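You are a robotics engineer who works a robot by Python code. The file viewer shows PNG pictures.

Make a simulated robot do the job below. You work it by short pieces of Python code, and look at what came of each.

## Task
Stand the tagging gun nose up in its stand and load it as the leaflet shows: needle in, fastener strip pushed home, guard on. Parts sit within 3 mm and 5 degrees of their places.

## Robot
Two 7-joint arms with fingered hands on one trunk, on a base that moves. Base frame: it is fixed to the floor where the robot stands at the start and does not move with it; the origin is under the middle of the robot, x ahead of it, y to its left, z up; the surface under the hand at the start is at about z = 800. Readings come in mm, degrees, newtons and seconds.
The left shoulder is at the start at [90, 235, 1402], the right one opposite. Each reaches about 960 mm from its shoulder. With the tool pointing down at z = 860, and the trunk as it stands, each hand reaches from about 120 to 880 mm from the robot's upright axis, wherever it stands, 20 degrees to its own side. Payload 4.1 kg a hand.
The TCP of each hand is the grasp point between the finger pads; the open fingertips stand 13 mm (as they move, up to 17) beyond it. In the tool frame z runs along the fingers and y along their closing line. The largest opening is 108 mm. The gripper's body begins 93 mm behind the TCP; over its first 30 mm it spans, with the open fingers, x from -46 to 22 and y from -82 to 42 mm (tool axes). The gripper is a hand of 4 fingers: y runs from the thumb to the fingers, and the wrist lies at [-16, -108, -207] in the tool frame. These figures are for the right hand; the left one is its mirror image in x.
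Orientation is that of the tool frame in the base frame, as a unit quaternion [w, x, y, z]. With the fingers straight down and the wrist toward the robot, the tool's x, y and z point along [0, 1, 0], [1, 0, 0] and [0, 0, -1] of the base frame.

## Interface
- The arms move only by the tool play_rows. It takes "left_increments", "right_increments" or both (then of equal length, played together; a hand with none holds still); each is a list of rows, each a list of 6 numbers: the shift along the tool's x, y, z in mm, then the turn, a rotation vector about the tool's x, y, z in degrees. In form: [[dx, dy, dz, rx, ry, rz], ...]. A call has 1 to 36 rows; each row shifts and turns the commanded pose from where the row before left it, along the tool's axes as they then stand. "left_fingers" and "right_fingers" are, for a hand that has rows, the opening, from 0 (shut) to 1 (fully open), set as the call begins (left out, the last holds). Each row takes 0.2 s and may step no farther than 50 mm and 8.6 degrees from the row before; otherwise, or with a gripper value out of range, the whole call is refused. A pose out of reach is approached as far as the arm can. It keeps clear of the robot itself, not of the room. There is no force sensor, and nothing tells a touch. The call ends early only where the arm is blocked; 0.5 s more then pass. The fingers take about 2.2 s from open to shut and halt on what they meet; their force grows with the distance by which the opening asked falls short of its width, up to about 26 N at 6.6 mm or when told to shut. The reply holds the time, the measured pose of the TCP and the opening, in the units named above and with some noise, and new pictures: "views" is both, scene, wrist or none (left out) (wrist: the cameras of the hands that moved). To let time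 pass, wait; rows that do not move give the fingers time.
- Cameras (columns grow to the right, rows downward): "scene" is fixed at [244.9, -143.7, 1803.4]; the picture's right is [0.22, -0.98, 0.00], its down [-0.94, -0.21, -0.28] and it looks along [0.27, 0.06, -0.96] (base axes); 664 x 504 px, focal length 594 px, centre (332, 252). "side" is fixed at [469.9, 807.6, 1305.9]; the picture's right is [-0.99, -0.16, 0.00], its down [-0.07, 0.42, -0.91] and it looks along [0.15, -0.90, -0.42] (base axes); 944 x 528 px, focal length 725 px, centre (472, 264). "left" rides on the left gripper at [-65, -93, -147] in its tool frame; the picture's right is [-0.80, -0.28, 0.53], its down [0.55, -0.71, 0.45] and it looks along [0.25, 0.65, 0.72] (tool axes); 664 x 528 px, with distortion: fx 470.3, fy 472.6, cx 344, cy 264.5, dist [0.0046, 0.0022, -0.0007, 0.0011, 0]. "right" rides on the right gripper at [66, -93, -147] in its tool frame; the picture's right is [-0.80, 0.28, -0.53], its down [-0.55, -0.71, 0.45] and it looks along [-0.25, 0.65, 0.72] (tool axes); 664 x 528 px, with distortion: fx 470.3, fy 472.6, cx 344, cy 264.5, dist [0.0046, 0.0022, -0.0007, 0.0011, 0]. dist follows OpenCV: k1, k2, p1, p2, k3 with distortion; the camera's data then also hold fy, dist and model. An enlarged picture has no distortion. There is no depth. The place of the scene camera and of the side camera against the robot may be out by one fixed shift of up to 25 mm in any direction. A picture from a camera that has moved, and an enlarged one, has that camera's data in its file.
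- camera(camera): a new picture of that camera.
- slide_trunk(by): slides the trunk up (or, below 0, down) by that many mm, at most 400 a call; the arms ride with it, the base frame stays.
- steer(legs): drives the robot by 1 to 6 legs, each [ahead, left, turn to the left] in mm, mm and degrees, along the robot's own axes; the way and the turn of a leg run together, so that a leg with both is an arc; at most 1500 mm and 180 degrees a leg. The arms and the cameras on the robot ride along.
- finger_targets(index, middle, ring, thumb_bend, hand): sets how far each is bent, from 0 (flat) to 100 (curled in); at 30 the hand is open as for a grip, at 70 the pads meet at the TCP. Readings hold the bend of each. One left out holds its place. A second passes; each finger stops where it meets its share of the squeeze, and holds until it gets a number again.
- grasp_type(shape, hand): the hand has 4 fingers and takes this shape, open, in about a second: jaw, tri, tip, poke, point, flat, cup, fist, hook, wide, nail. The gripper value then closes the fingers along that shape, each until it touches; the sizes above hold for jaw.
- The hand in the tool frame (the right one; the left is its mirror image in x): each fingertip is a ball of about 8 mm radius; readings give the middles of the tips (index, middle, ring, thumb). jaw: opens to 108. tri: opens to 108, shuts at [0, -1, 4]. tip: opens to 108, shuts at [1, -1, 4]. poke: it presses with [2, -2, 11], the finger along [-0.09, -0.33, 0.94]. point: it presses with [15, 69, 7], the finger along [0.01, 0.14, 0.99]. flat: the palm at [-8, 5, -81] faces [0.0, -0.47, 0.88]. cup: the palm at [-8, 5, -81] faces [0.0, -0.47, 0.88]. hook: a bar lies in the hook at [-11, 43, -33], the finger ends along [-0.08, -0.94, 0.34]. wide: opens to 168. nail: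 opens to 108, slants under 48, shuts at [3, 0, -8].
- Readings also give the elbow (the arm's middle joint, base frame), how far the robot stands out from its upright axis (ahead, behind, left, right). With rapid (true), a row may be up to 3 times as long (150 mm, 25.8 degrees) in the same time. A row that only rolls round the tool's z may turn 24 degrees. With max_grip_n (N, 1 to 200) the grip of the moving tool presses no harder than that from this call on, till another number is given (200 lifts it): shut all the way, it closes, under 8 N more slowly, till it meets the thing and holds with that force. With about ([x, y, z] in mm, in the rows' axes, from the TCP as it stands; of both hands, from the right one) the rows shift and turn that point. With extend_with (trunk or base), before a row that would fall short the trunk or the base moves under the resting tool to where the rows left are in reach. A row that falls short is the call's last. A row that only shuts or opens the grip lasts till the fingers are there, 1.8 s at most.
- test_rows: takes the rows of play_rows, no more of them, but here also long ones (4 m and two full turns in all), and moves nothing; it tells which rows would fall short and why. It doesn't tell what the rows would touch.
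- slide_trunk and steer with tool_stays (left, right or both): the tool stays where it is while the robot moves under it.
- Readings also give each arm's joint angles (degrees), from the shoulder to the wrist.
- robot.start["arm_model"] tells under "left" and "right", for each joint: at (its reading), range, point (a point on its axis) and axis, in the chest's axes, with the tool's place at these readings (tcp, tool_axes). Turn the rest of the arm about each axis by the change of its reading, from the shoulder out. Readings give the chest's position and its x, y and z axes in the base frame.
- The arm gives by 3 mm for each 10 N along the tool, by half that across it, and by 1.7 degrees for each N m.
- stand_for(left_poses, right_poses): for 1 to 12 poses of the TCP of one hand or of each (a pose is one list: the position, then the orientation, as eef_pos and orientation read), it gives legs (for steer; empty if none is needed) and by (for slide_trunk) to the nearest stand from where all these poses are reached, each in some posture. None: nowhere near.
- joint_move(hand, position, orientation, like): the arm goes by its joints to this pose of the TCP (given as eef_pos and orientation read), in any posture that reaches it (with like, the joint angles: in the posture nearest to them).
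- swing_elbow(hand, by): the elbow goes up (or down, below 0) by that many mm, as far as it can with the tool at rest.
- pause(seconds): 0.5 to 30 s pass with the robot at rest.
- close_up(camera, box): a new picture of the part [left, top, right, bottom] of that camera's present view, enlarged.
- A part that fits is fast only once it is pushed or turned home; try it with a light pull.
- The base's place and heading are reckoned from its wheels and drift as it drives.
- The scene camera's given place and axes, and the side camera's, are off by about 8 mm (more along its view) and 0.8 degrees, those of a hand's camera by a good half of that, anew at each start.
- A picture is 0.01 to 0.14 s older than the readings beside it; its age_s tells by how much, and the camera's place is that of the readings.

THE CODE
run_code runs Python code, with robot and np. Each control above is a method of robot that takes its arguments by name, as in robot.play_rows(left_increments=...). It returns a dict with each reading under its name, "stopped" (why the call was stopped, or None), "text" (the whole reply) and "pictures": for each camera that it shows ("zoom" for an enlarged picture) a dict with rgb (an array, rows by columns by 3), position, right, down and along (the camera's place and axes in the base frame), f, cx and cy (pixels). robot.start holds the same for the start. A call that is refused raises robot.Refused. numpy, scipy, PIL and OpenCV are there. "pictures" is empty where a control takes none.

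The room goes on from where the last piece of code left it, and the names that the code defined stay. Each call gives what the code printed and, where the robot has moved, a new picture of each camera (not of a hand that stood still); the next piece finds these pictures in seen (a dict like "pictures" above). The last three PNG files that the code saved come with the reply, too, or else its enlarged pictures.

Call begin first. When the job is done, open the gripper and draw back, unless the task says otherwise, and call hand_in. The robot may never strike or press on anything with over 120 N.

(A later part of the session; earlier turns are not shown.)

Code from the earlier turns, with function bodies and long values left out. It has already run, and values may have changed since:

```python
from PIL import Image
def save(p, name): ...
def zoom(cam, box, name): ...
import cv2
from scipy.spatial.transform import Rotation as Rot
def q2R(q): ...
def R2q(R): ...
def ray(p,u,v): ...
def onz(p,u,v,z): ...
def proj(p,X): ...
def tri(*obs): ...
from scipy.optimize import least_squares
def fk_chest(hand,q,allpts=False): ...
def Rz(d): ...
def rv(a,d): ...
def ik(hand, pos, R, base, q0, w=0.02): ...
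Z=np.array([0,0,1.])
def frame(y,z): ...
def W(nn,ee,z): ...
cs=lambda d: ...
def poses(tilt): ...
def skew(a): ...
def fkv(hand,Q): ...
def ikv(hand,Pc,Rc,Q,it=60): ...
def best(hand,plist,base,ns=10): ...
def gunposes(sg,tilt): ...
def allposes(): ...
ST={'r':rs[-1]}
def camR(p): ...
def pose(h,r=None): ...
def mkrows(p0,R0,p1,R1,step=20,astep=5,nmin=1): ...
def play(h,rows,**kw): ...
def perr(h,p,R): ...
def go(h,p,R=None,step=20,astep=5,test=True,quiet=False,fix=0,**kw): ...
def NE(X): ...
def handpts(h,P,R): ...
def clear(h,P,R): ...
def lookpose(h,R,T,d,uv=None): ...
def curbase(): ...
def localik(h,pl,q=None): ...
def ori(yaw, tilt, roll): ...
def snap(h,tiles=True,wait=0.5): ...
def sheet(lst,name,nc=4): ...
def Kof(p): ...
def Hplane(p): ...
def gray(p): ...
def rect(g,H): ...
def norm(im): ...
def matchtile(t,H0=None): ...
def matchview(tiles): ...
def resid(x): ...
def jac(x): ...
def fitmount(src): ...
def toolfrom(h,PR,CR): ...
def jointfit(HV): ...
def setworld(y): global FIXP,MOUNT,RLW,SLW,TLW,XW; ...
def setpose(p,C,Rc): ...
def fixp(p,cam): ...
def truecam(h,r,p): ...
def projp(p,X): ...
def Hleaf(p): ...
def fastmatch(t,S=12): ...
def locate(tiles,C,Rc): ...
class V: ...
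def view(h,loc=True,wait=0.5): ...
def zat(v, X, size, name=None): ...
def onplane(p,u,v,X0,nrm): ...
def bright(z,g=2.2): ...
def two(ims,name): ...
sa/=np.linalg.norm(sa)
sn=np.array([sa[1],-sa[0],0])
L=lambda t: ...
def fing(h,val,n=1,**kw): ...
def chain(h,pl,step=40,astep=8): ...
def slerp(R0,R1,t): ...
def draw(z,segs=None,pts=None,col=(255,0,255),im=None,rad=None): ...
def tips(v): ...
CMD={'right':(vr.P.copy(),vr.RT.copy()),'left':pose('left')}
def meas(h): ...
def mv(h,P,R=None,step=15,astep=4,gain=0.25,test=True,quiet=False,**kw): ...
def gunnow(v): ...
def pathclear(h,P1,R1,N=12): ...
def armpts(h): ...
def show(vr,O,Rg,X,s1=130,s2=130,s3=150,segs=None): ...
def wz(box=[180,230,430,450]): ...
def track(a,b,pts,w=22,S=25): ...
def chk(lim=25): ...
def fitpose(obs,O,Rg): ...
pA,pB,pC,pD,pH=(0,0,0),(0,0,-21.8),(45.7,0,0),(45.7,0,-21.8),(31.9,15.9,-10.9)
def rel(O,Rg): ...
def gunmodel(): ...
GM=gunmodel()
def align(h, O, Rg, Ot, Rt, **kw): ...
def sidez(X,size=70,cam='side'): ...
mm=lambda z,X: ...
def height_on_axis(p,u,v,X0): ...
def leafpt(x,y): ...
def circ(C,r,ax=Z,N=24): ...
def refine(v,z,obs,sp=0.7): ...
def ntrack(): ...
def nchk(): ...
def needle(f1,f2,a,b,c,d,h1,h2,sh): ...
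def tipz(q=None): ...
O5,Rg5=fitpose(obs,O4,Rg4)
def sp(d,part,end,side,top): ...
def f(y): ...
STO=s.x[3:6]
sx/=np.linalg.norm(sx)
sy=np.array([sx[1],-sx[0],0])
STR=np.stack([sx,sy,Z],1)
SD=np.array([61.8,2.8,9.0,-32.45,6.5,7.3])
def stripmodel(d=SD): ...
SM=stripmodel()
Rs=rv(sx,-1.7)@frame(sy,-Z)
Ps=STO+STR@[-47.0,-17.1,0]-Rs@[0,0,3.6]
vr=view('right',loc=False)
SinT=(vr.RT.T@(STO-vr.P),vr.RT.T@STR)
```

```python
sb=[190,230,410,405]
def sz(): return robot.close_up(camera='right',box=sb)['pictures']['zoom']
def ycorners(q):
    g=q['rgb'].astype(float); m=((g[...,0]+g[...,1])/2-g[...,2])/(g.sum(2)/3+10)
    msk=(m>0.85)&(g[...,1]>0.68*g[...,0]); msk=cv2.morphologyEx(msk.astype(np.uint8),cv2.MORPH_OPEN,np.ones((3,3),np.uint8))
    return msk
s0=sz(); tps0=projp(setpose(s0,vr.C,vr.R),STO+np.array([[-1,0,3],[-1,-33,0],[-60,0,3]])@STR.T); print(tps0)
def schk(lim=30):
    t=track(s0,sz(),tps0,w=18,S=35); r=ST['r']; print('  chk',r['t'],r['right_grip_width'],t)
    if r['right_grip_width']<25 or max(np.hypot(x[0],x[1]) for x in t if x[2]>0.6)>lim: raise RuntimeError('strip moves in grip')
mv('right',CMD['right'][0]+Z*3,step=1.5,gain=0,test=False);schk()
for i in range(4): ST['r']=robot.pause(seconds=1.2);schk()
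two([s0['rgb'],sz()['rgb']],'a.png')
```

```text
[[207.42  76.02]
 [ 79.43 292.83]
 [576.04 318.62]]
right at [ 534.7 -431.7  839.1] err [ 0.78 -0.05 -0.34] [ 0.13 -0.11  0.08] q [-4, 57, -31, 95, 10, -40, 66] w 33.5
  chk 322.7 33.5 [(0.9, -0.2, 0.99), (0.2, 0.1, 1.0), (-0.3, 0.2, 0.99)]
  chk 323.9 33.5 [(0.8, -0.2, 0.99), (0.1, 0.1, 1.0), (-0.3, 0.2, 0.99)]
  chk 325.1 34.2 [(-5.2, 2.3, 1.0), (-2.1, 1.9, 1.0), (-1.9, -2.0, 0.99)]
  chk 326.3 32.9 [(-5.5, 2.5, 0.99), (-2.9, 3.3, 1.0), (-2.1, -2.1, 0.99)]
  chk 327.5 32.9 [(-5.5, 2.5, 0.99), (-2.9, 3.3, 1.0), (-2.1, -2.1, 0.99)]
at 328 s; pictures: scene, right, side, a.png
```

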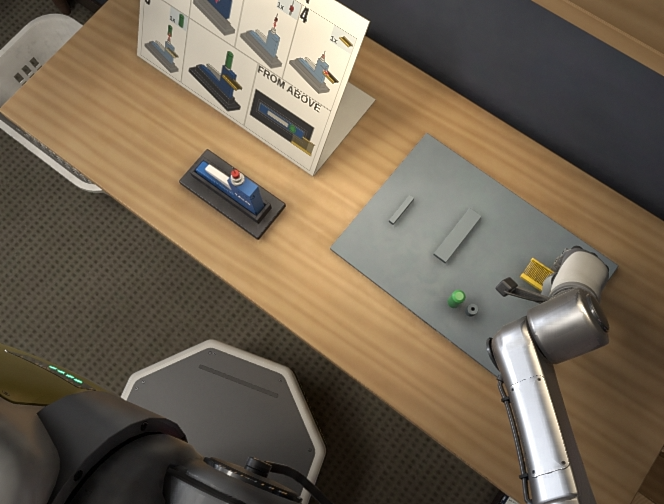

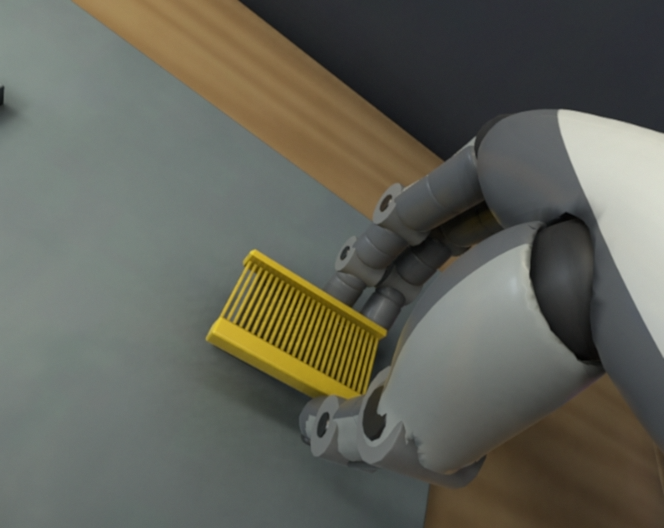

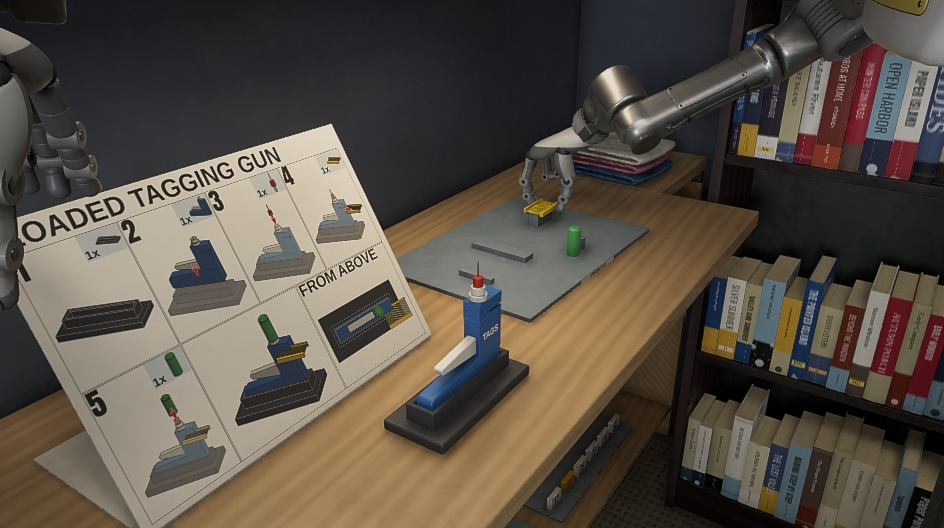

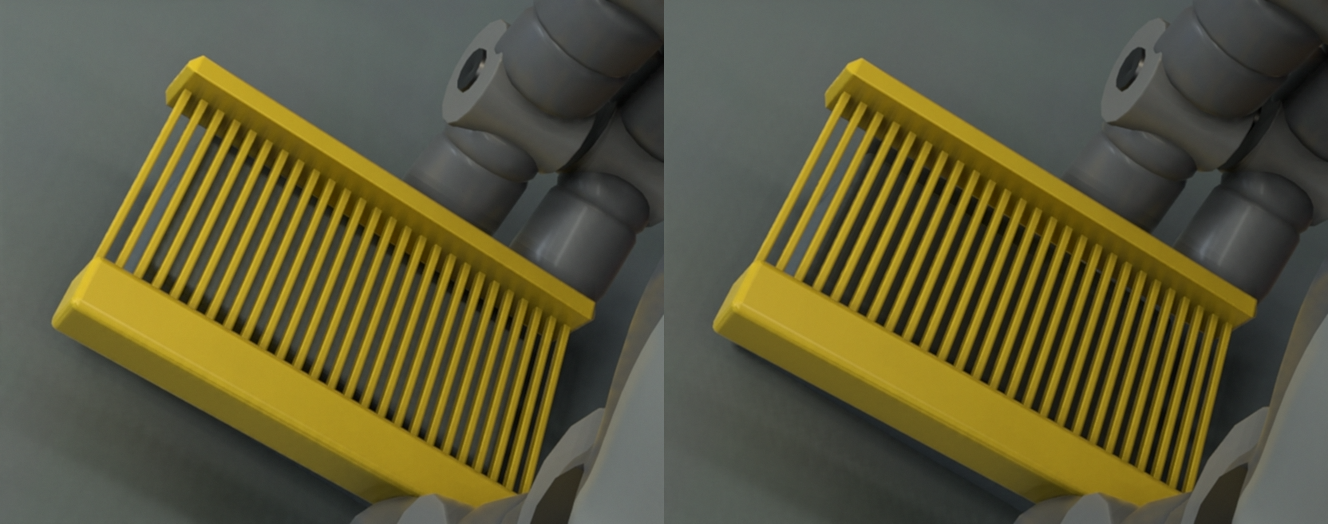

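```python
RT5=np.stack([sa,sn,Z],1)
def slotO(a,O=None,Rg=None): 
    O=O5 if O is None else O; Rg=Rg5 if Rg is None else Rg
    return O+Rg@[a,-16.0,-6.95]
Rins=RT5@SinT[1].T; Pins=lambda a:slotO(a)-Rins@SinT[0]
print(NE(Pins(-20)),robot.test_rows(right_increments=chain('right',[(W(650,-150,885),Rins),(W(600,50,895),Rins),(Pins(-80),Rins),(Pins(28),Rins)],30,8))['text'])
s0=sz(); tps0=tps0+np.array([[-5,2],[-3,3],[-2,-2]])
mv('right',CMD['right'][0]+Z*42,step=6);schk()
mv('right',W(640,-30,892),Rins,step=10);schk()
mv('right',W(540,110,900),Rins,step=10);schk()
mv('right',Pins(-70),Rins,step=10);schk()
mv('right',Pins(-20),Rins,step=7);schk()
vr=view('right')
def stripnow(v): return v.P+v.RT@SinT[0],v.RT@SinT[1]
Os,Rst=stripnow(vr)
i1=zat(vr,Os+Rst@[-10,-12,0],105,'a.png');i2=sidez(Os+Rst@[-10,-15,0],75);save(i2,'b.png')
print(Os-slotO(-20))
```

```text
[464.79 221.89 902.56] every row is in reach
right fingertips at the last pose, as now bent (base frame): [[562.0, 52.0, 897.0], [555.0, 34.0, 897.0], [518.0, 31.0, 969.0], [512.0, 61.0, 897.0]]
right at [ 534.4 -432.5  880.6] err [ 0.48 -0.85 -0.84] [ 0.13 -0.11  0.08] q [-5, 61, -29, 102, 13, -43, 67] w 32.9
  chk 329.3 32.9 [(-0.1, 0.2, 0.99), (0.0, 0.0, 0.99), (-0.2, 0.1, 0.95)]
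right at [ 571.1 -293.4  892.5] err [ 1.17 -0.7   0.5 ] [-0.25 -0.01 -0.47] q [2, 51, -36, 112, 4, -62, 70] w 32.6
  chk 332.6 32.6 [(10.0, -6.0, 0.99), (7.9, -10.8, 0.97), (0.5, 2.8, 0.84)]
right at [ 536.9 -125.2  900.1] err [-0.1  -1.36  0.1 ] [-0.32  0.09  0.04] q [3, 36, -49, 122, -12, -83, 74] w 34.0
  chk 337.4 34.0 [(6.0, -5.9, 0.96), (19.0, -14.1, 0.88), (-28.7, -17.3, 0.72)]
Traceback (most recent call last):
  File "code80", line 11, in <module>
    mv('right',W(540,110,900),Rins,step=10);schk()
                                            ~~~~^^
  File "code79", line 11, in schk
    if r['right_grip_width']<25 or max(np.hypot(x[0],x[1]) for x in t if x[2]>0.6)>lim: raise RuntimeError('strip moves in grip')
                                                                                        ^^^^^^^^^^^^^^^^^^^^^^^^^^^^^^^^^^^^^^^^^
RuntimeError: strip moves in grip
at 337 s; pictures: scene, right, side, 806_zoom.png, 809_zoom.png, 812_zoom.png
```

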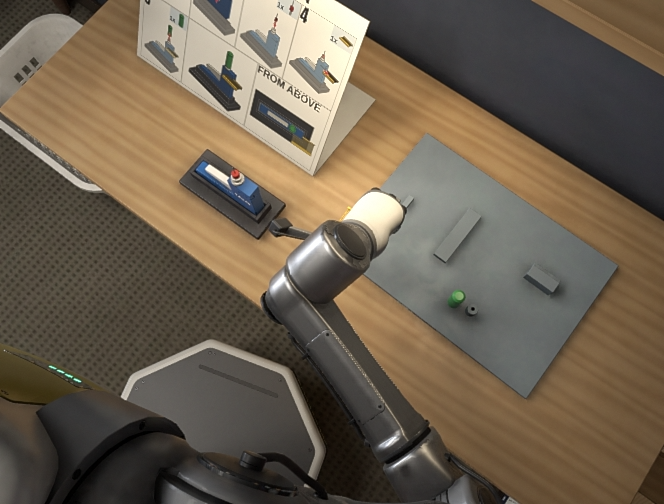

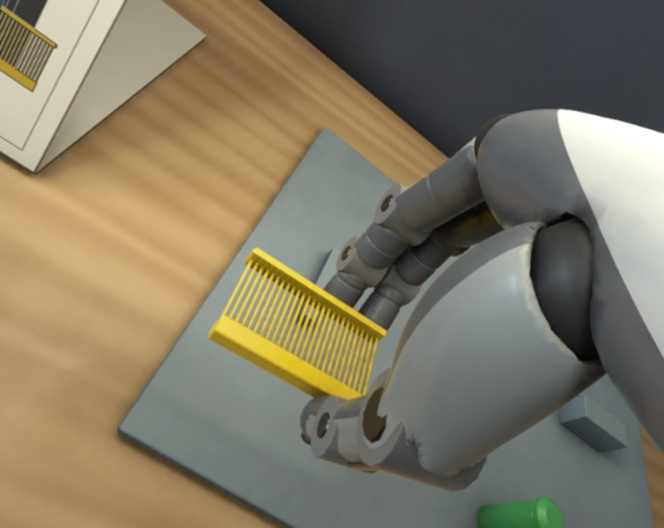

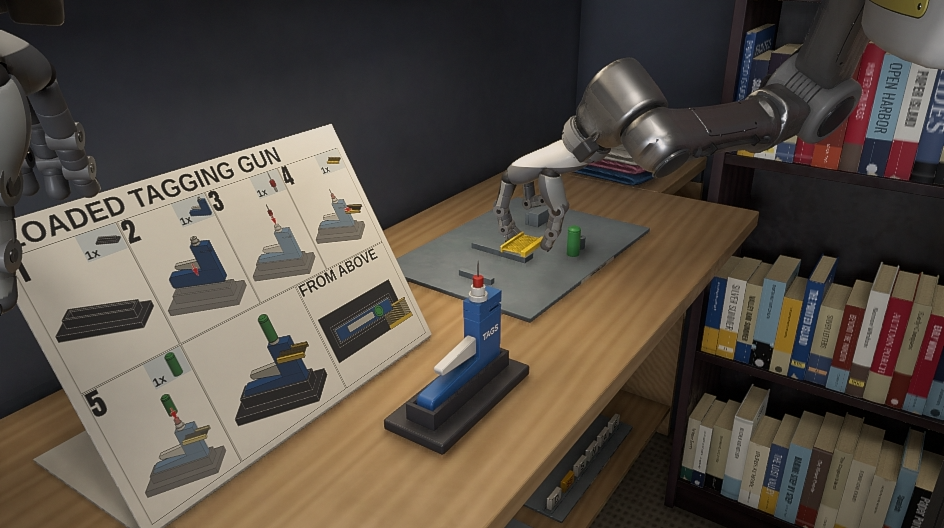

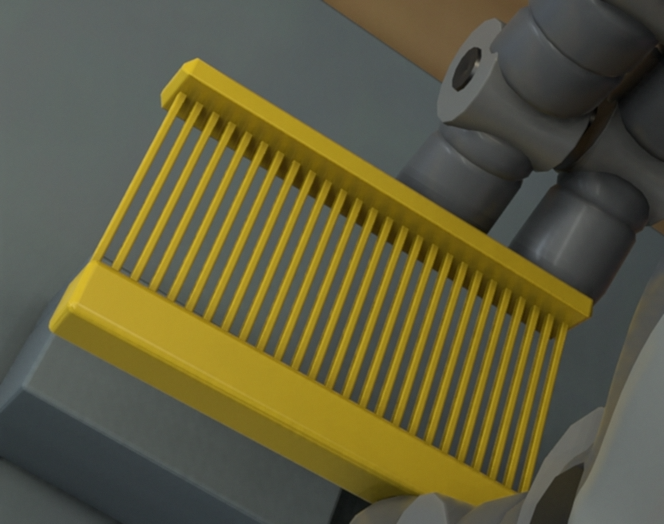

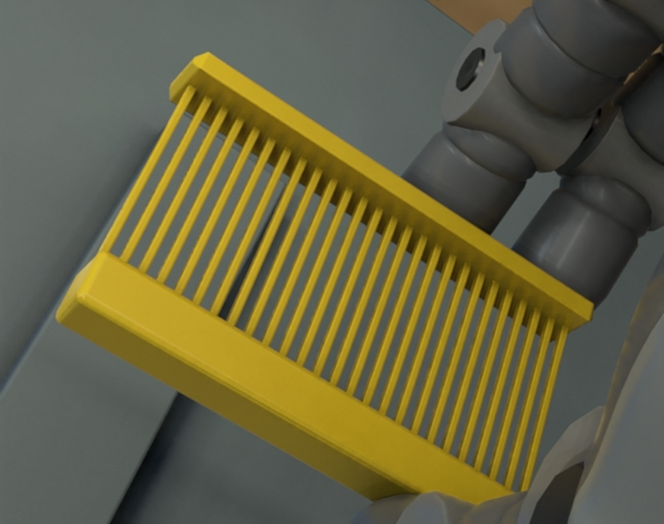

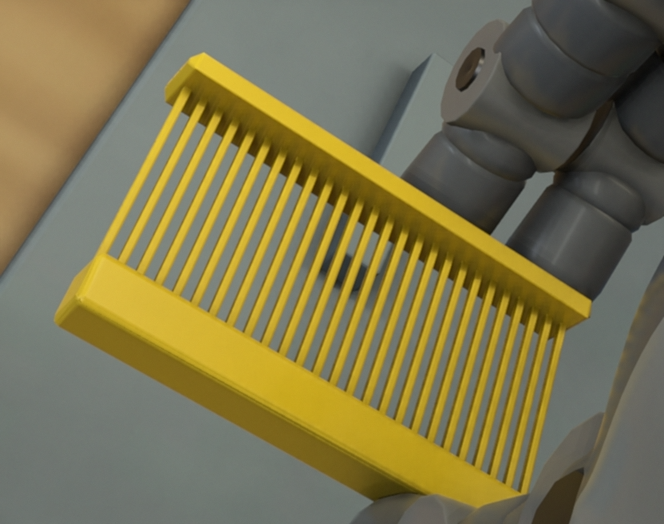

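```python
def yel(q):
    g=q['rgb'].astype(np.float32); s=(np.minimum(g[...,0],g[...,1])-g[...,2])/(np.maximum(g[...,0],g[...,1])+8)
    y=np.clip((s-0.35)/0.2,0,1); return {'rgb':np.repeat((y*255).astype(np.uint8)[...,None],3,2)}
s0=sz(); tps0=np.array([[195,66],[72,305],[578,310]])
def schk(lim=30):
    t=track(yel(s0),yel(sz()),tps0,w=24,S=22); r=ST['r']; print('  chk',r['t'],r['right_grip_width'],t)
    if r['right_grip_width']<25 or min(x[2] for x in t[:2])<0.7: raise RuntimeError('strip moves in grip')
    return t
mv('right',Pins(-70),Rins,step=10);schk()
mv('right',Pins(-20),Rins,step=7);schk()
vr=view('right')
def stripnow(v): return v.P+v.RT@SinT[0],v.RT@SinT[1]
Os,Rst=stripnow(vr)
i1=zat(vr,Os+Rst@[-10,-12,0],105,'a.png');i2=sidez(Os+Rst@[-10,-15,0],75);save(i2,'b.png');schk()
print(Os-slotO(-20))
```

```text
right at [493.9 -36.6 903.2] err [-0.45 -0.21  0.7 ] [-0.38  0.19  0.03] q [1, 26, -58, 123, -24, -91, 75] w 32.5
  chk 339.8 32.5 [(-3.1, 3.6, 0.99), (-3.3, 0.4, 0.99), (0.8, 0.3, 0.98)]
right at [516.5   8.9 903.4] err [ 1.54 -0.26  0.84] [-0.38  0.19  0.03] q [4, 20, -60, 118, -25, -94, 76] w 33.2
  chk 341.8 33.2 [(-4.1, 6.8, 0.98), (-5.8, 4.3, 0.98), (3.2, 0.5, 0.98)]
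right leaflet pts 18 (array([ 0.12,  0.03, -0.01, -1.37,  0.17, -0.08]), 0.05)
  chk 342.3 33.2 [(-4.7, 8.2, 0.97), (-6.7, 6.1, 0.98), (4.5, 0.2, 0.97)]
[ 0.01  0.68 -0.32]
at 342 s; pictures: scene, right, side, a.png, b.png
```

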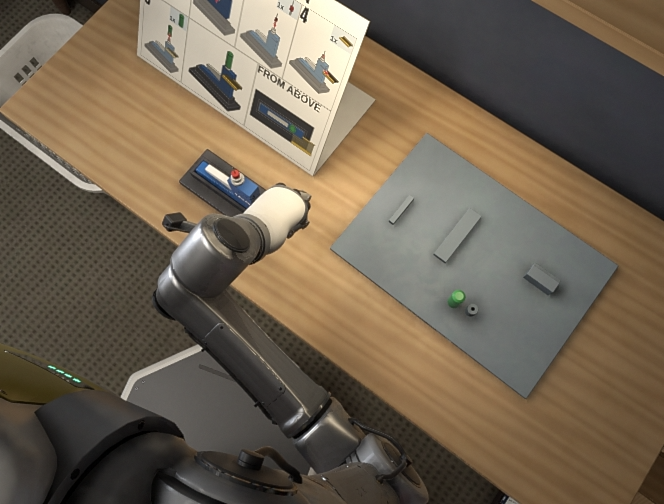

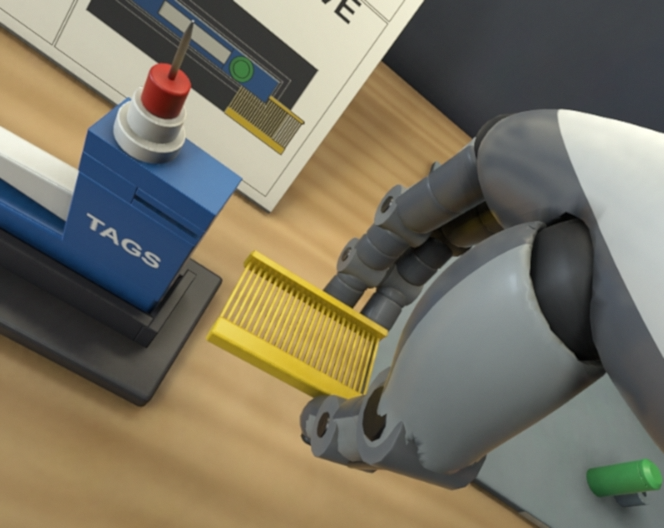

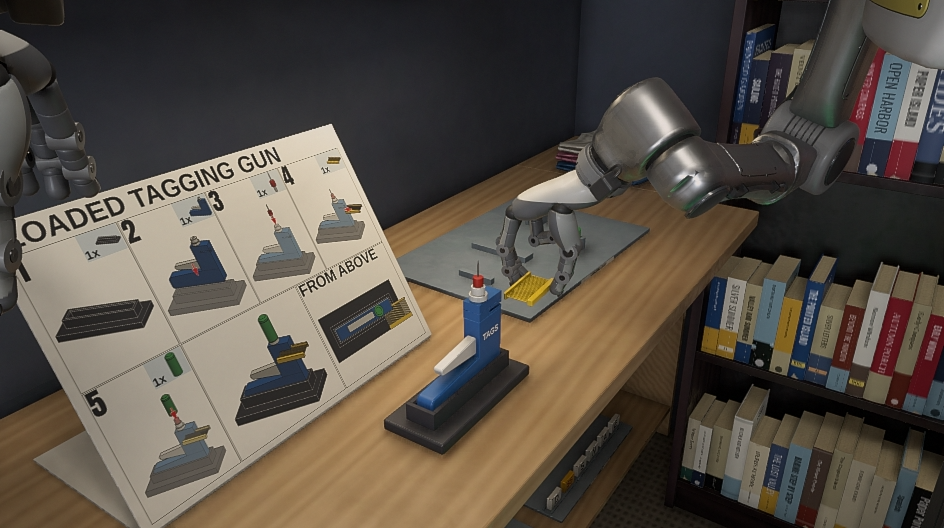

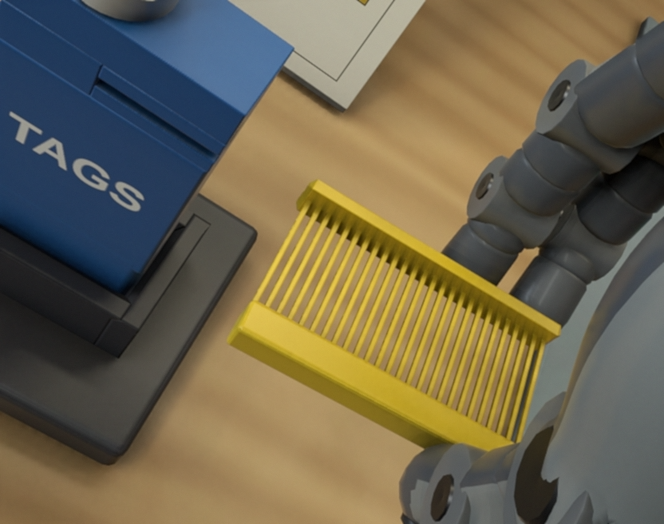

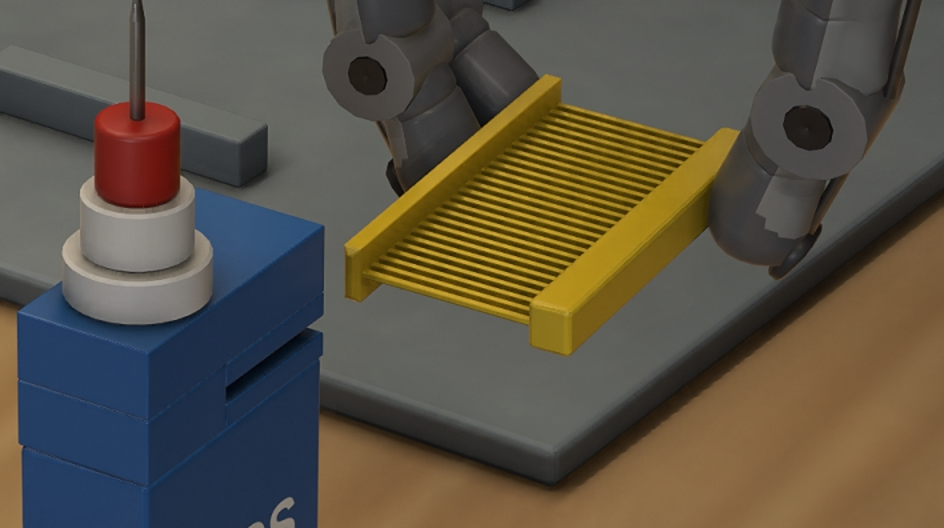

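```python
from scipy.spatial import ConvexHull
from scipy.ndimage import map_coordinates
SD=np.array([61.8,2.9,9.0,-32.45,6.7,7.4])
def boxes(d=SD):
    return [np.array([sp(d,p,en,si,t) for en in'lt' for si in'io' for t in(0,1)]) for p in'TR']
def yscore(q):
    g=cv2.GaussianBlur(q['rgb'].astype(np.float32),(0,0),0.7); return np.minimum(g[...,0],g[...,1])-1.6*g[...,2]
def fitstrip(qs,O,R,xmax=0.,it=4,verbose=True,occl=None):
    Y=[yscore(q) for q in qs]; allp=[]
    for k in range(it):
        S=[10,6,4,4][min(k,3)]; rows=[]
        for qi,q in enumerate(qs):
            for bi,bx in enumerate(boxes()):
                uv=projp(q,O+bx@R.T); hv=ConvexHull(uv).vertices; cen=uv.mean(0)
                for i in range(len(hv)):
                    A,B=bx[hv[i]],bx[hv[(i+1)%len(hv)]]; a,b=uv[hv[i]],uv[hv[(i+1)%len(hv)]]
                    Ln=np.linalg.norm(b-a)
                    if Ln<9: continue
                    if bi==0 and A[0]==0 and B[0]==0 and abs(A[1]-B[1])>1: continue
                    nr=np.array([b[1]-a[1],a[0]-b[0]])/Ln; nr*=np.sign(nr@((a+b)/2-cen))
                    for t in np.linspace(0.2,0.8,3) if Ln<60 else np.linspace(0.04,0.96,int(Ln/12)):
                        X=A+t*(B-A); p=projp(q,O+R@X)[0]
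                        if bi==0 and X[0]>xmax+1e-6: continue
                        if occl is not None and occl(qi,bi,X): continue
                        ss=np.arange(-S-3,S+3.01,0.5); pr=map_coordinates(Y[qi],[p[1]-0.5+ss*nr[1],p[0]-0.5+ss*nr[0]],order=1,mode='nearest')
                        if pr[:4].min()<8 or pr[-8:].max()>8 : continue
                        j=np.argmax(pr<(0.5*(np.median(pr[-6:])+np.median(pr[pr>8])))); 
                        g=np.gradient(pr); j=np.argmin(g[3:-3])+3
                        w=np.clip(-g[j-3:j+4],0,None); so_=ss[j-3:j+4]@w/w.sum()
                        rows.append((qi,X,p+so_*nr,nr))
        def f(y):
            Rr=Rot.from_rotvec(np.radians(y[:3])).as_matrix()@R; out=[]
            for qi,q in enumerate(qs):
                rr=[r for r in rows if r[0]==qi]
                if rr: out.append(((projp(q,O+y[3:]+np.array([r[1] for r in rr])@Rr.T)-np.array([r[2] for r in rr]))*np.array([r[3] for r in rr])).sum(1)*mm(q,O))
            return np.r_[np.concatenate(out),y*0.02]
        s=least_squares(f,np.zeros(6),loss='cauchy',f_scale=0.2); R=Rot.from_rotvec(np.radians(s.x[:3])).as_matrix()@R;O=O+s.x[3:]
    if verbose: print('  strip fit n',[sum(r[0]==i for r in rows) for i in range(len(qs))],'med',round(float(np.median(np.abs(s.fun))),3))
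    return O,R,rows
def srel(O,R,Og=None,Rg=None):
    Og=O5 if Og is None else Og; Rg=Rg5 if Rg is None else Rg
    Rt=np.stack([Rg[:,0],-Rg[:,2],Rg[:,1]],1); d=(O-slotO(0,Og,Rg))@Rt; w=np.degrees(Rot.from_matrix(R@Rt.T).as_rotvec())@Rt
    print('  nose along/out/up',d,' rot about e,n,z',w); return d,w
SM=stripmodel(SD)
Os1,Rs1,rows=fitstrip([i1,i2],Os,Rst);srel(Os1,Rs1)
def dfit(qs,O,R,rows,Og=None,Rg=None):
    Og=O5 if Og is None else Og; Rg=Rg5 if Rg is None else Rg
    for qi,(q,nm) in enumerate(zip(qs,('a.png','b.png','c.png'))):
        im=draw(q,O+SM@R.T); im=draw(q,Og+GM@Rg.T,im=im,col=(0,255,255))
        for r in rows:
            if r[0]==qi: cv2.circle(im,tuple(int(x) for x in r[2]),2,(0,255,0),-1)
        Image.fromarray(im).save(nm)
def gunmodel():
    E=[]
    def loop(pts): 
        for i in range(len(pts)):E.append((pts[i],pts[(i+1)%len(pts)]))
    loop([(0,0,0),(45.7,0,0),(45.7,0,-21.8),(0,0,-21.8)]);E.append(((0,0,0),(0,-21,0)));E.append(((45.7,0,0),(45.7,-66,0)))
    loop([(0,-10.9,-4.85),(0,-10.9,-9.05),(0,-21.05,-9.05),(0,-21.05,-4.85)])
    loop([(0,-14.5,0),(25.5,-14.5,0),(25.5,-17.5,0),(0,-17.5,0)])
    return np.array(E,float)
GM=gunmodel()
dfit([i1,i2],Os1,Rs1,rows)
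```

```text
strip fit n [66, 54] med 0.081
  nose along/out/up [-18.84  -0.53  -1.65]  rot about e,n,z [-0.23 -2.35  1.51]
at 342 s; pictures: a.png, b.png
```

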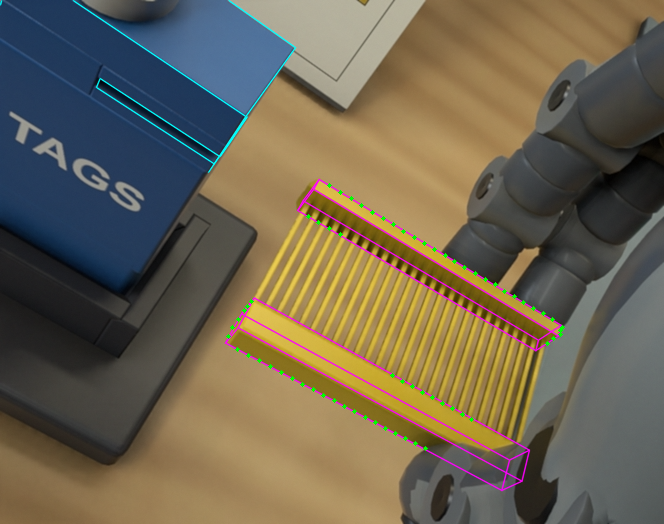

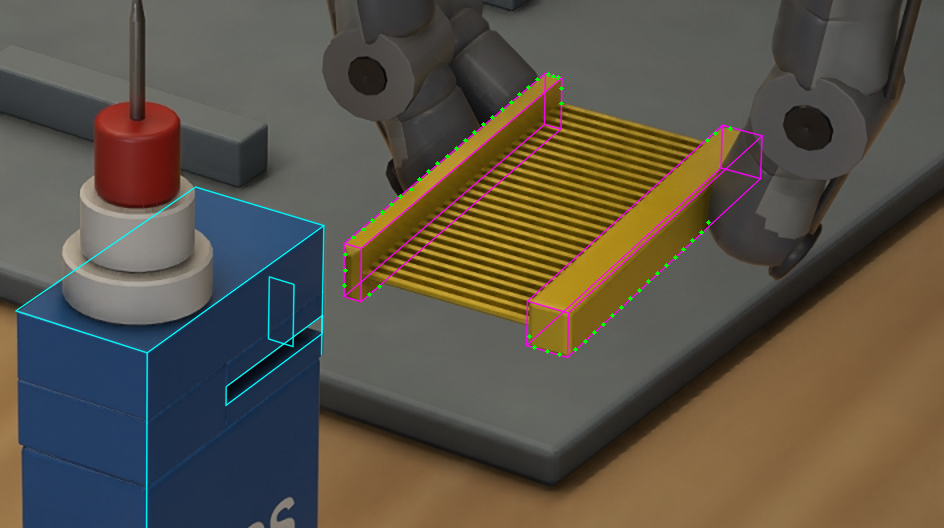

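```python
def hidden(q,Xw,mg=1.0):
    a=(Xw-O5)@Rg5; d=(q['position']-Xw)@Rg5
    lo=np.array([0,-100,-21.8])-mg;hi=np.array([45.7,0,0])+mg
    t0=(lo-a)/d;t1=(hi-a)/d; tn=np.minimum(t0,t1).max();tf=np.maximum(t0,t1).min()
    return tf>max(tn,0)
def measure(Og,Rg_,wait=0.5,fig=True):
    global vr,i1,i2
    vr=view('right',wait=wait)
    i1=zat(vr,Og+Rg_@[-18,-12,0],100);i2=sidez(Og+Rg_@[-18,-15,0],70);qs=[i1,i2]
    O,R,rows=fitstrip(qs,Og,Rg_,occl=lambda qi,bi,X:hidden(qs[qi],Og+Rg_@X))
    d,w=srel(O,R)
    if fig: dfit(qs,O,R,rows)
    return O,R,d,w
RT5=np.stack([Rg5[:,0],-Rg5[:,2],Rg5[:,1]],1)
align('right',Os1,Rs1,slotO(-12),RT5,step=2,astep=1,test=False)
Os1,Rs1,d,w=measure(slotO(-12),RT5,fig=False)
align('right',Os1,Rs1,slotO(-5),RT5,step=2,astep=1,test=False)
Os1,Rs1,d,w=measure(slotO(-5),RT5)
```

```text
right at [517.3  16.9 902.9] err [-0.29  1.02  0.42] [-0.26  0.17  0.23] q [4, 19, -60, 118, -25, -94, 78] w 33.2
right leaflet pts 19 (array([ 0.  ,  0.02, -0.05,  0.03, -0.54, -0.77]), 0.06)
  strip fit n [81, 50] med 0.092
  nose along/out/up [-11.94   0.18  -0.28]  rot about e,n,z [-0.1  -0.13  0.19]
right at [520.4  22.9 900.5] err [ 0.24  0.51 -2.18] [ 0.01  0.13 -0.24] q [4, 18, -60, 117, -25, -94, 78] w 34.0
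right leaflet pts 20 (array([-0.06,  0.03,  0.02, -0.18,  0.41, -0.04]), 0.07)
  strip fit n [83, 45] med 0.079
  nose along/out/up [-5.4   0.02  0.03]  rot about e,n,z [ 0.35  0.3  -0.13]
at 346 s; pictures: scene, right, side, a.png, b.png
```

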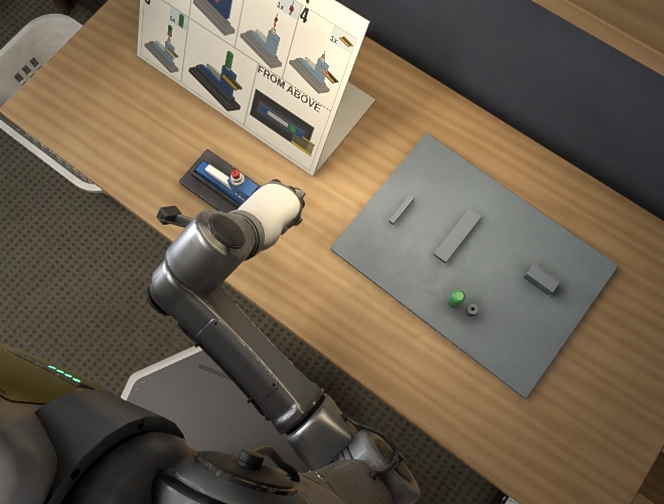

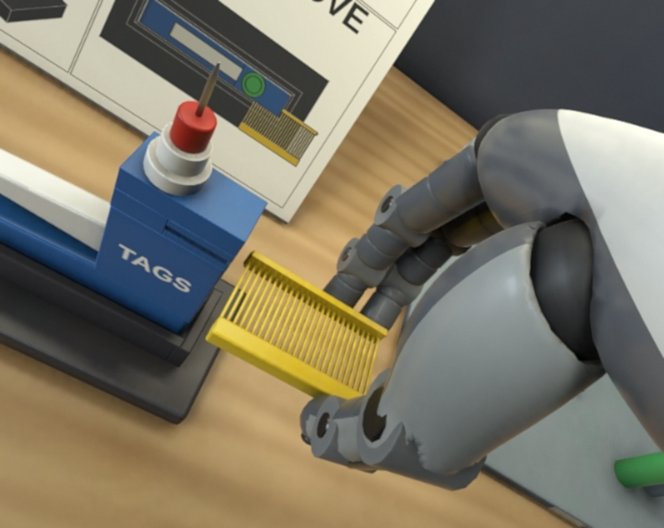

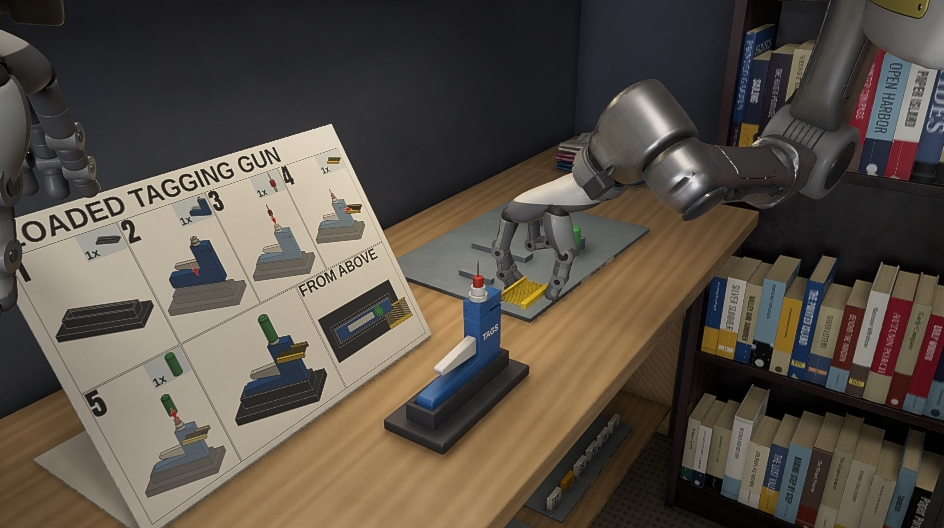

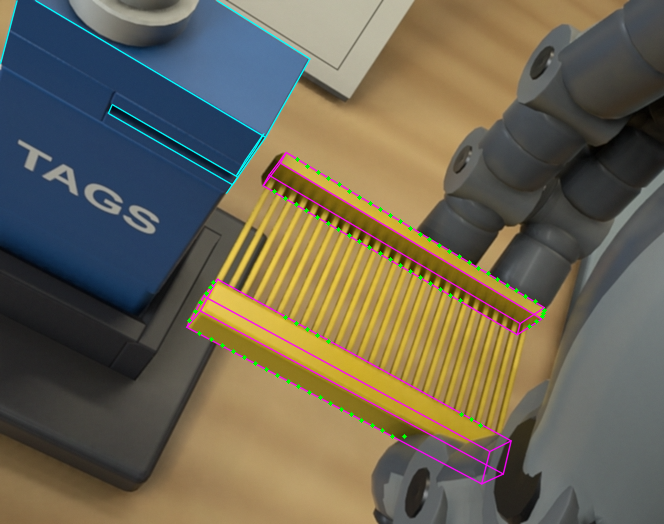

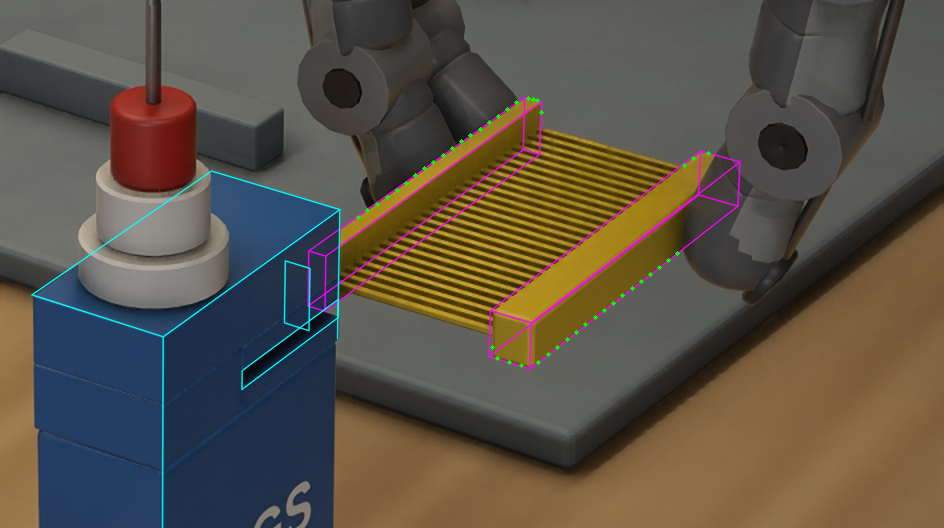

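```python
Xg5=O5+Rg5@[30,15,-11]; sg0=sidez(Xg5,70); tpg=projp(sg0,np.array([O5+Rg5@pD,O5+Rg5@np.array([32,27,-11]),O5+Rg5@pC]))
def gchk():
    t=track(sg0,sidez(Xg5,70),tpg,S=40); print('  gun px (7/mm)',t); return max(np.hypot(x[0],x[1]) for x in t)
align('right',Os1,Rs1,slotO(-2.2),RT5,step=1.5,astep=1,test=False,quiet=True)
Os1,Rs1,d,w=measure(slotO(-2.2),RT5,fig=False);gchk()
for a in (1.0,4.0):
    align('right',Os1,Rs1,slotO(a),slerp(Rs1,RT5,0.5),step=1,astep=1,test=False,quiet=True)
    Os1,Rs1,d,w=measure(slotO(a),RT5);g=gchk()
    if g>5 or d[0]<a-1.5: break
```

```text
right leaflet pts 20 (array([-0.03, -0.03, -0.07,  0.14, -0.66, -0.05]), 0.07)
  strip fit n [65, 43] med 0.066
  nose along/out/up [-1.78 -0.22  1.7 ]  rot about e,n,z [0.7  2.77 0.37]
  gun px (7/mm) [(-0.0, 0.0, 1.0), (-0.0, -0.0, 1.0), (0.0, 0.0, 0.99)]
right leaflet pts 20 (array([-0.  ,  0.01, -0.08, -1.21,  0.27, -0.52]), 0.1)
  strip fit n [63, 40] med 0.073
  nose along/out/up [0.99 0.27 3.79]  rot about e,n,z [ 0.35  5.4  -0.18]
  gun px (7/mm) [(-10.2, -2.6, 0.99), (-11.8, -3.0, 0.99), (-10.0, -2.2, 0.97)]
at 349 s; pictures: scene, right, side, a.png, b.png
```

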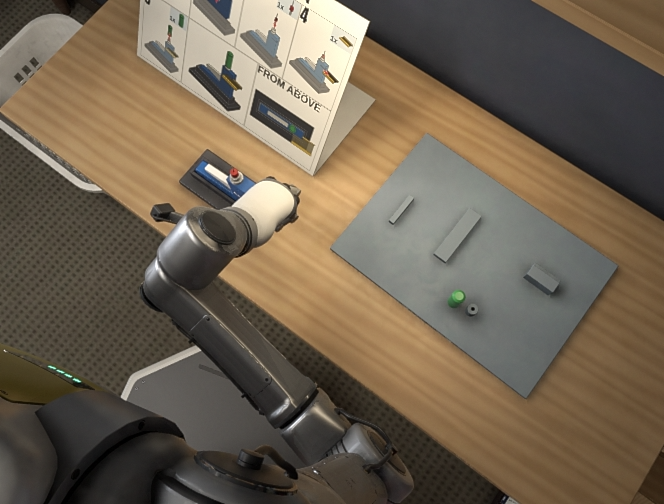

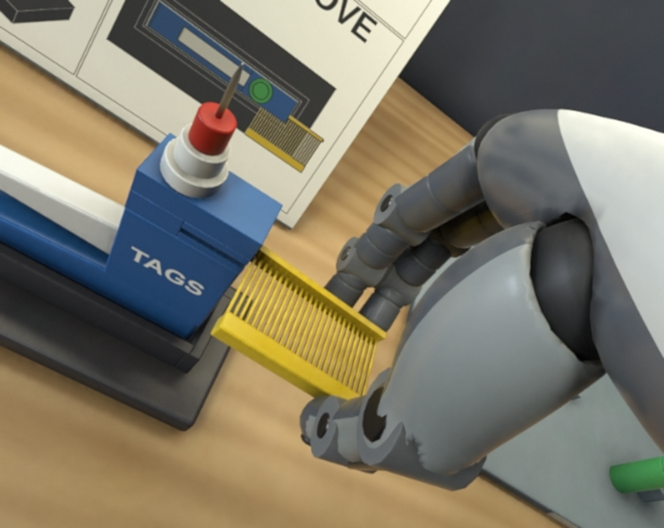

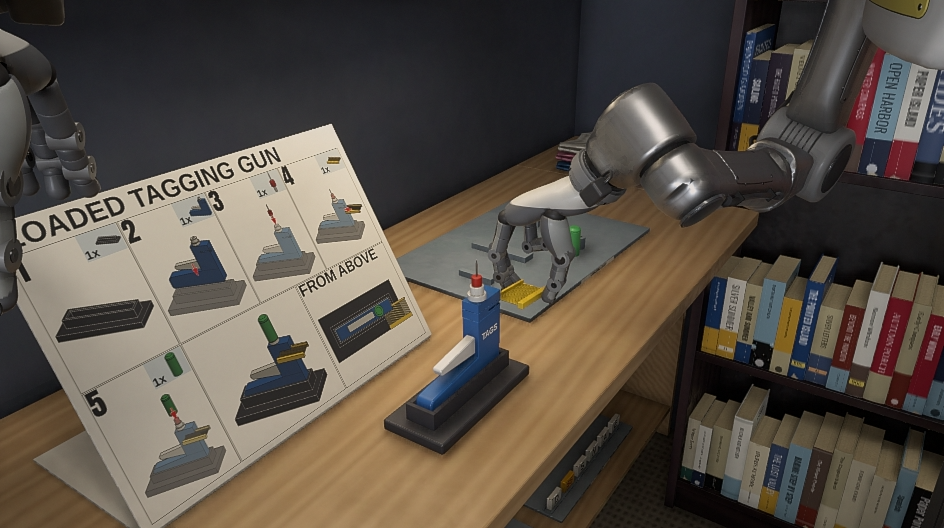

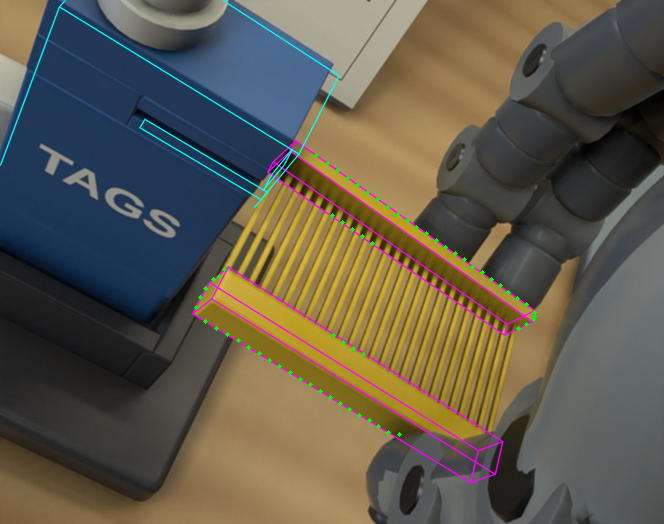

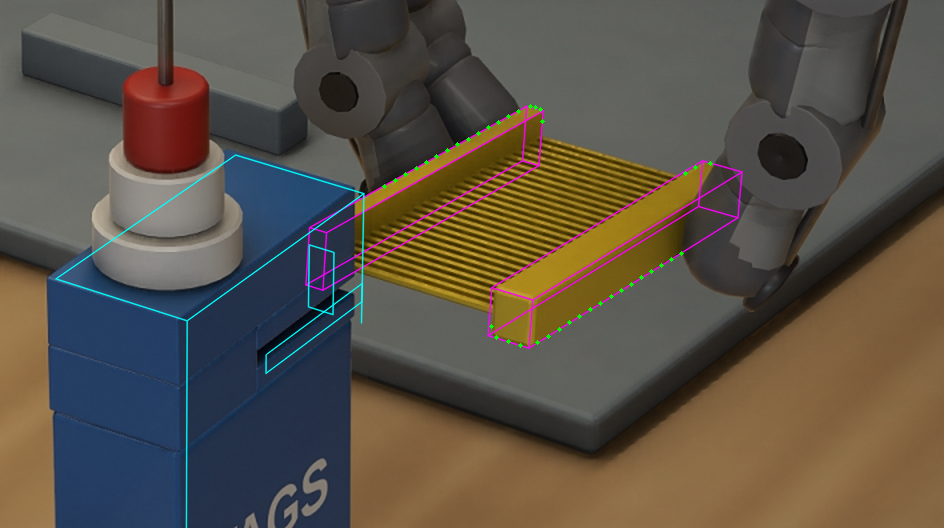

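```python
mv('right',CMD['right'][0]-sa*7,step=2,gain=0,test=False,quiet=True)
Os1,Rs1,d,w=measure(Os1-sa*7,Rs1);gchk()
print(ST['r']['right_fingertips'],ST['r']['right_bend'])
```

```text
right leaflet pts 19 (array([-0.  ,  0.01, -0.01,  0.25,  0.6 , -0.87]), 0.08)
  strip fit n [66, 47] med 0.079
  nose along/out/up [-5.13 -0.24  1.26]  rot about e,n,z [0.01 2.32 0.31]
  gun px (7/mm) [(-4.5, 0.8, 0.96), (-4.7, 1.7, 0.98), (-4.6, 2.2, 0.97)]
[[9.8, 22.5, 4.1], [-8.7, 24.0, 4.0], [-26.3, -5.5, -69.0], [-1.9, -26.2, 2.5]] [58.0, 58.0, 100.0, 57.0]
at 350 s; pictures: scene, right, side, a.png, b.png
```

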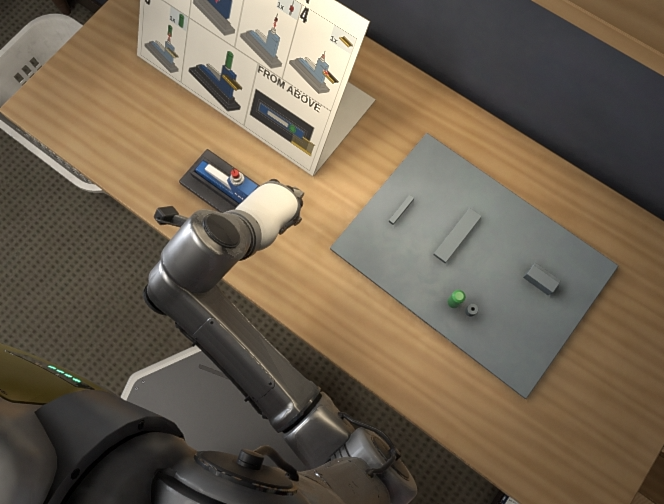

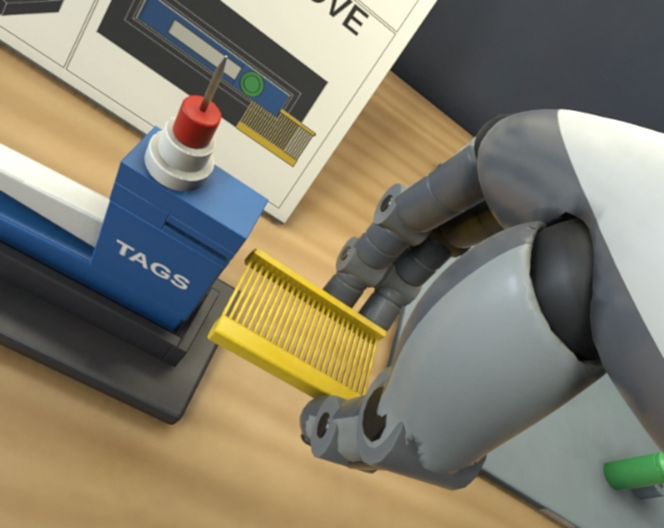

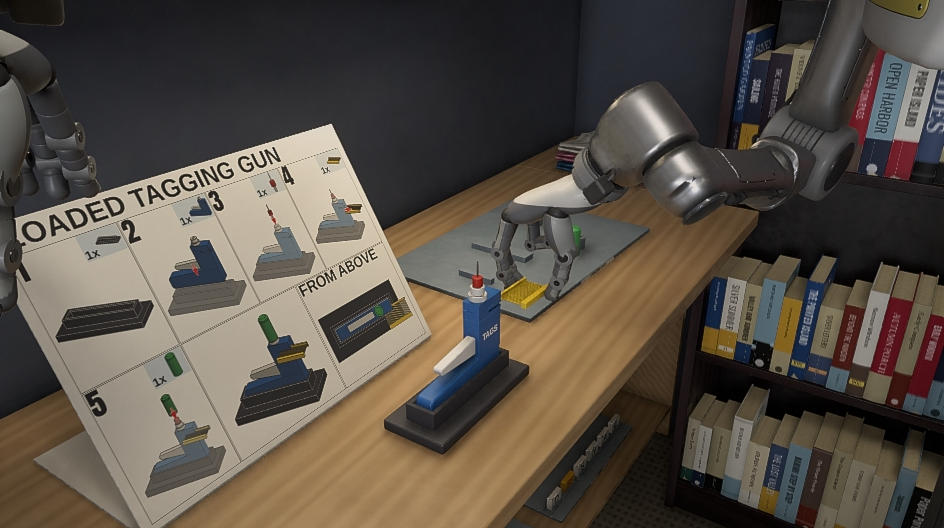

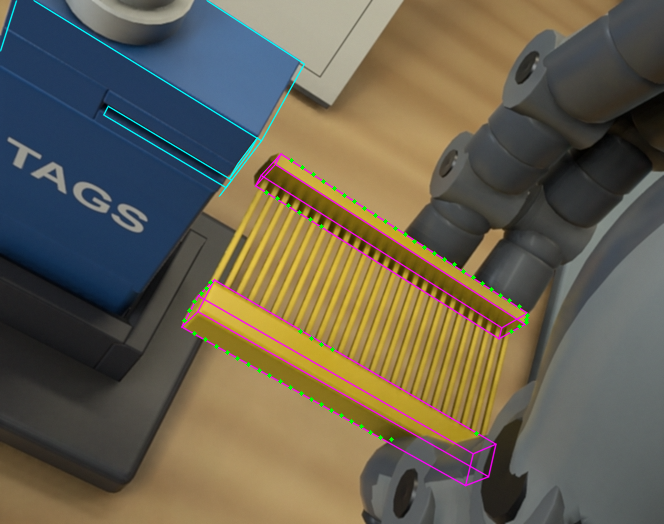

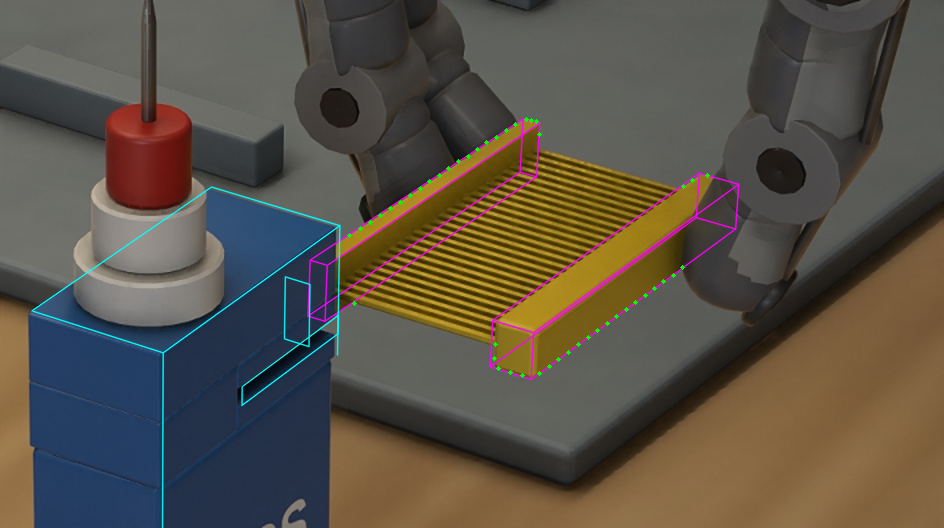

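```python
j1=zat(vr,O5+Rg5@[20,-8,-8],75);j2=sidez(O5+Rg5@[20,-5,-11],60)
two([j1['rgb'],j2['rgb'][:,150:800]],'a.png')
print([np.round(projp(q,O5+np.array([pA,pB,pC,pD])@Rg5.T),1).tolist() for q in(j1,j2)])
```

```text
[[[454.1, 345.2], [509.0, 246.7], [143.6, 153.7], [230.1, 65.0]], [[611.9, 201.6], [483.7, 163.1], [435.2, 328.9], [303.9, 286.9]]]
at 350 s; pictures: a.png
```

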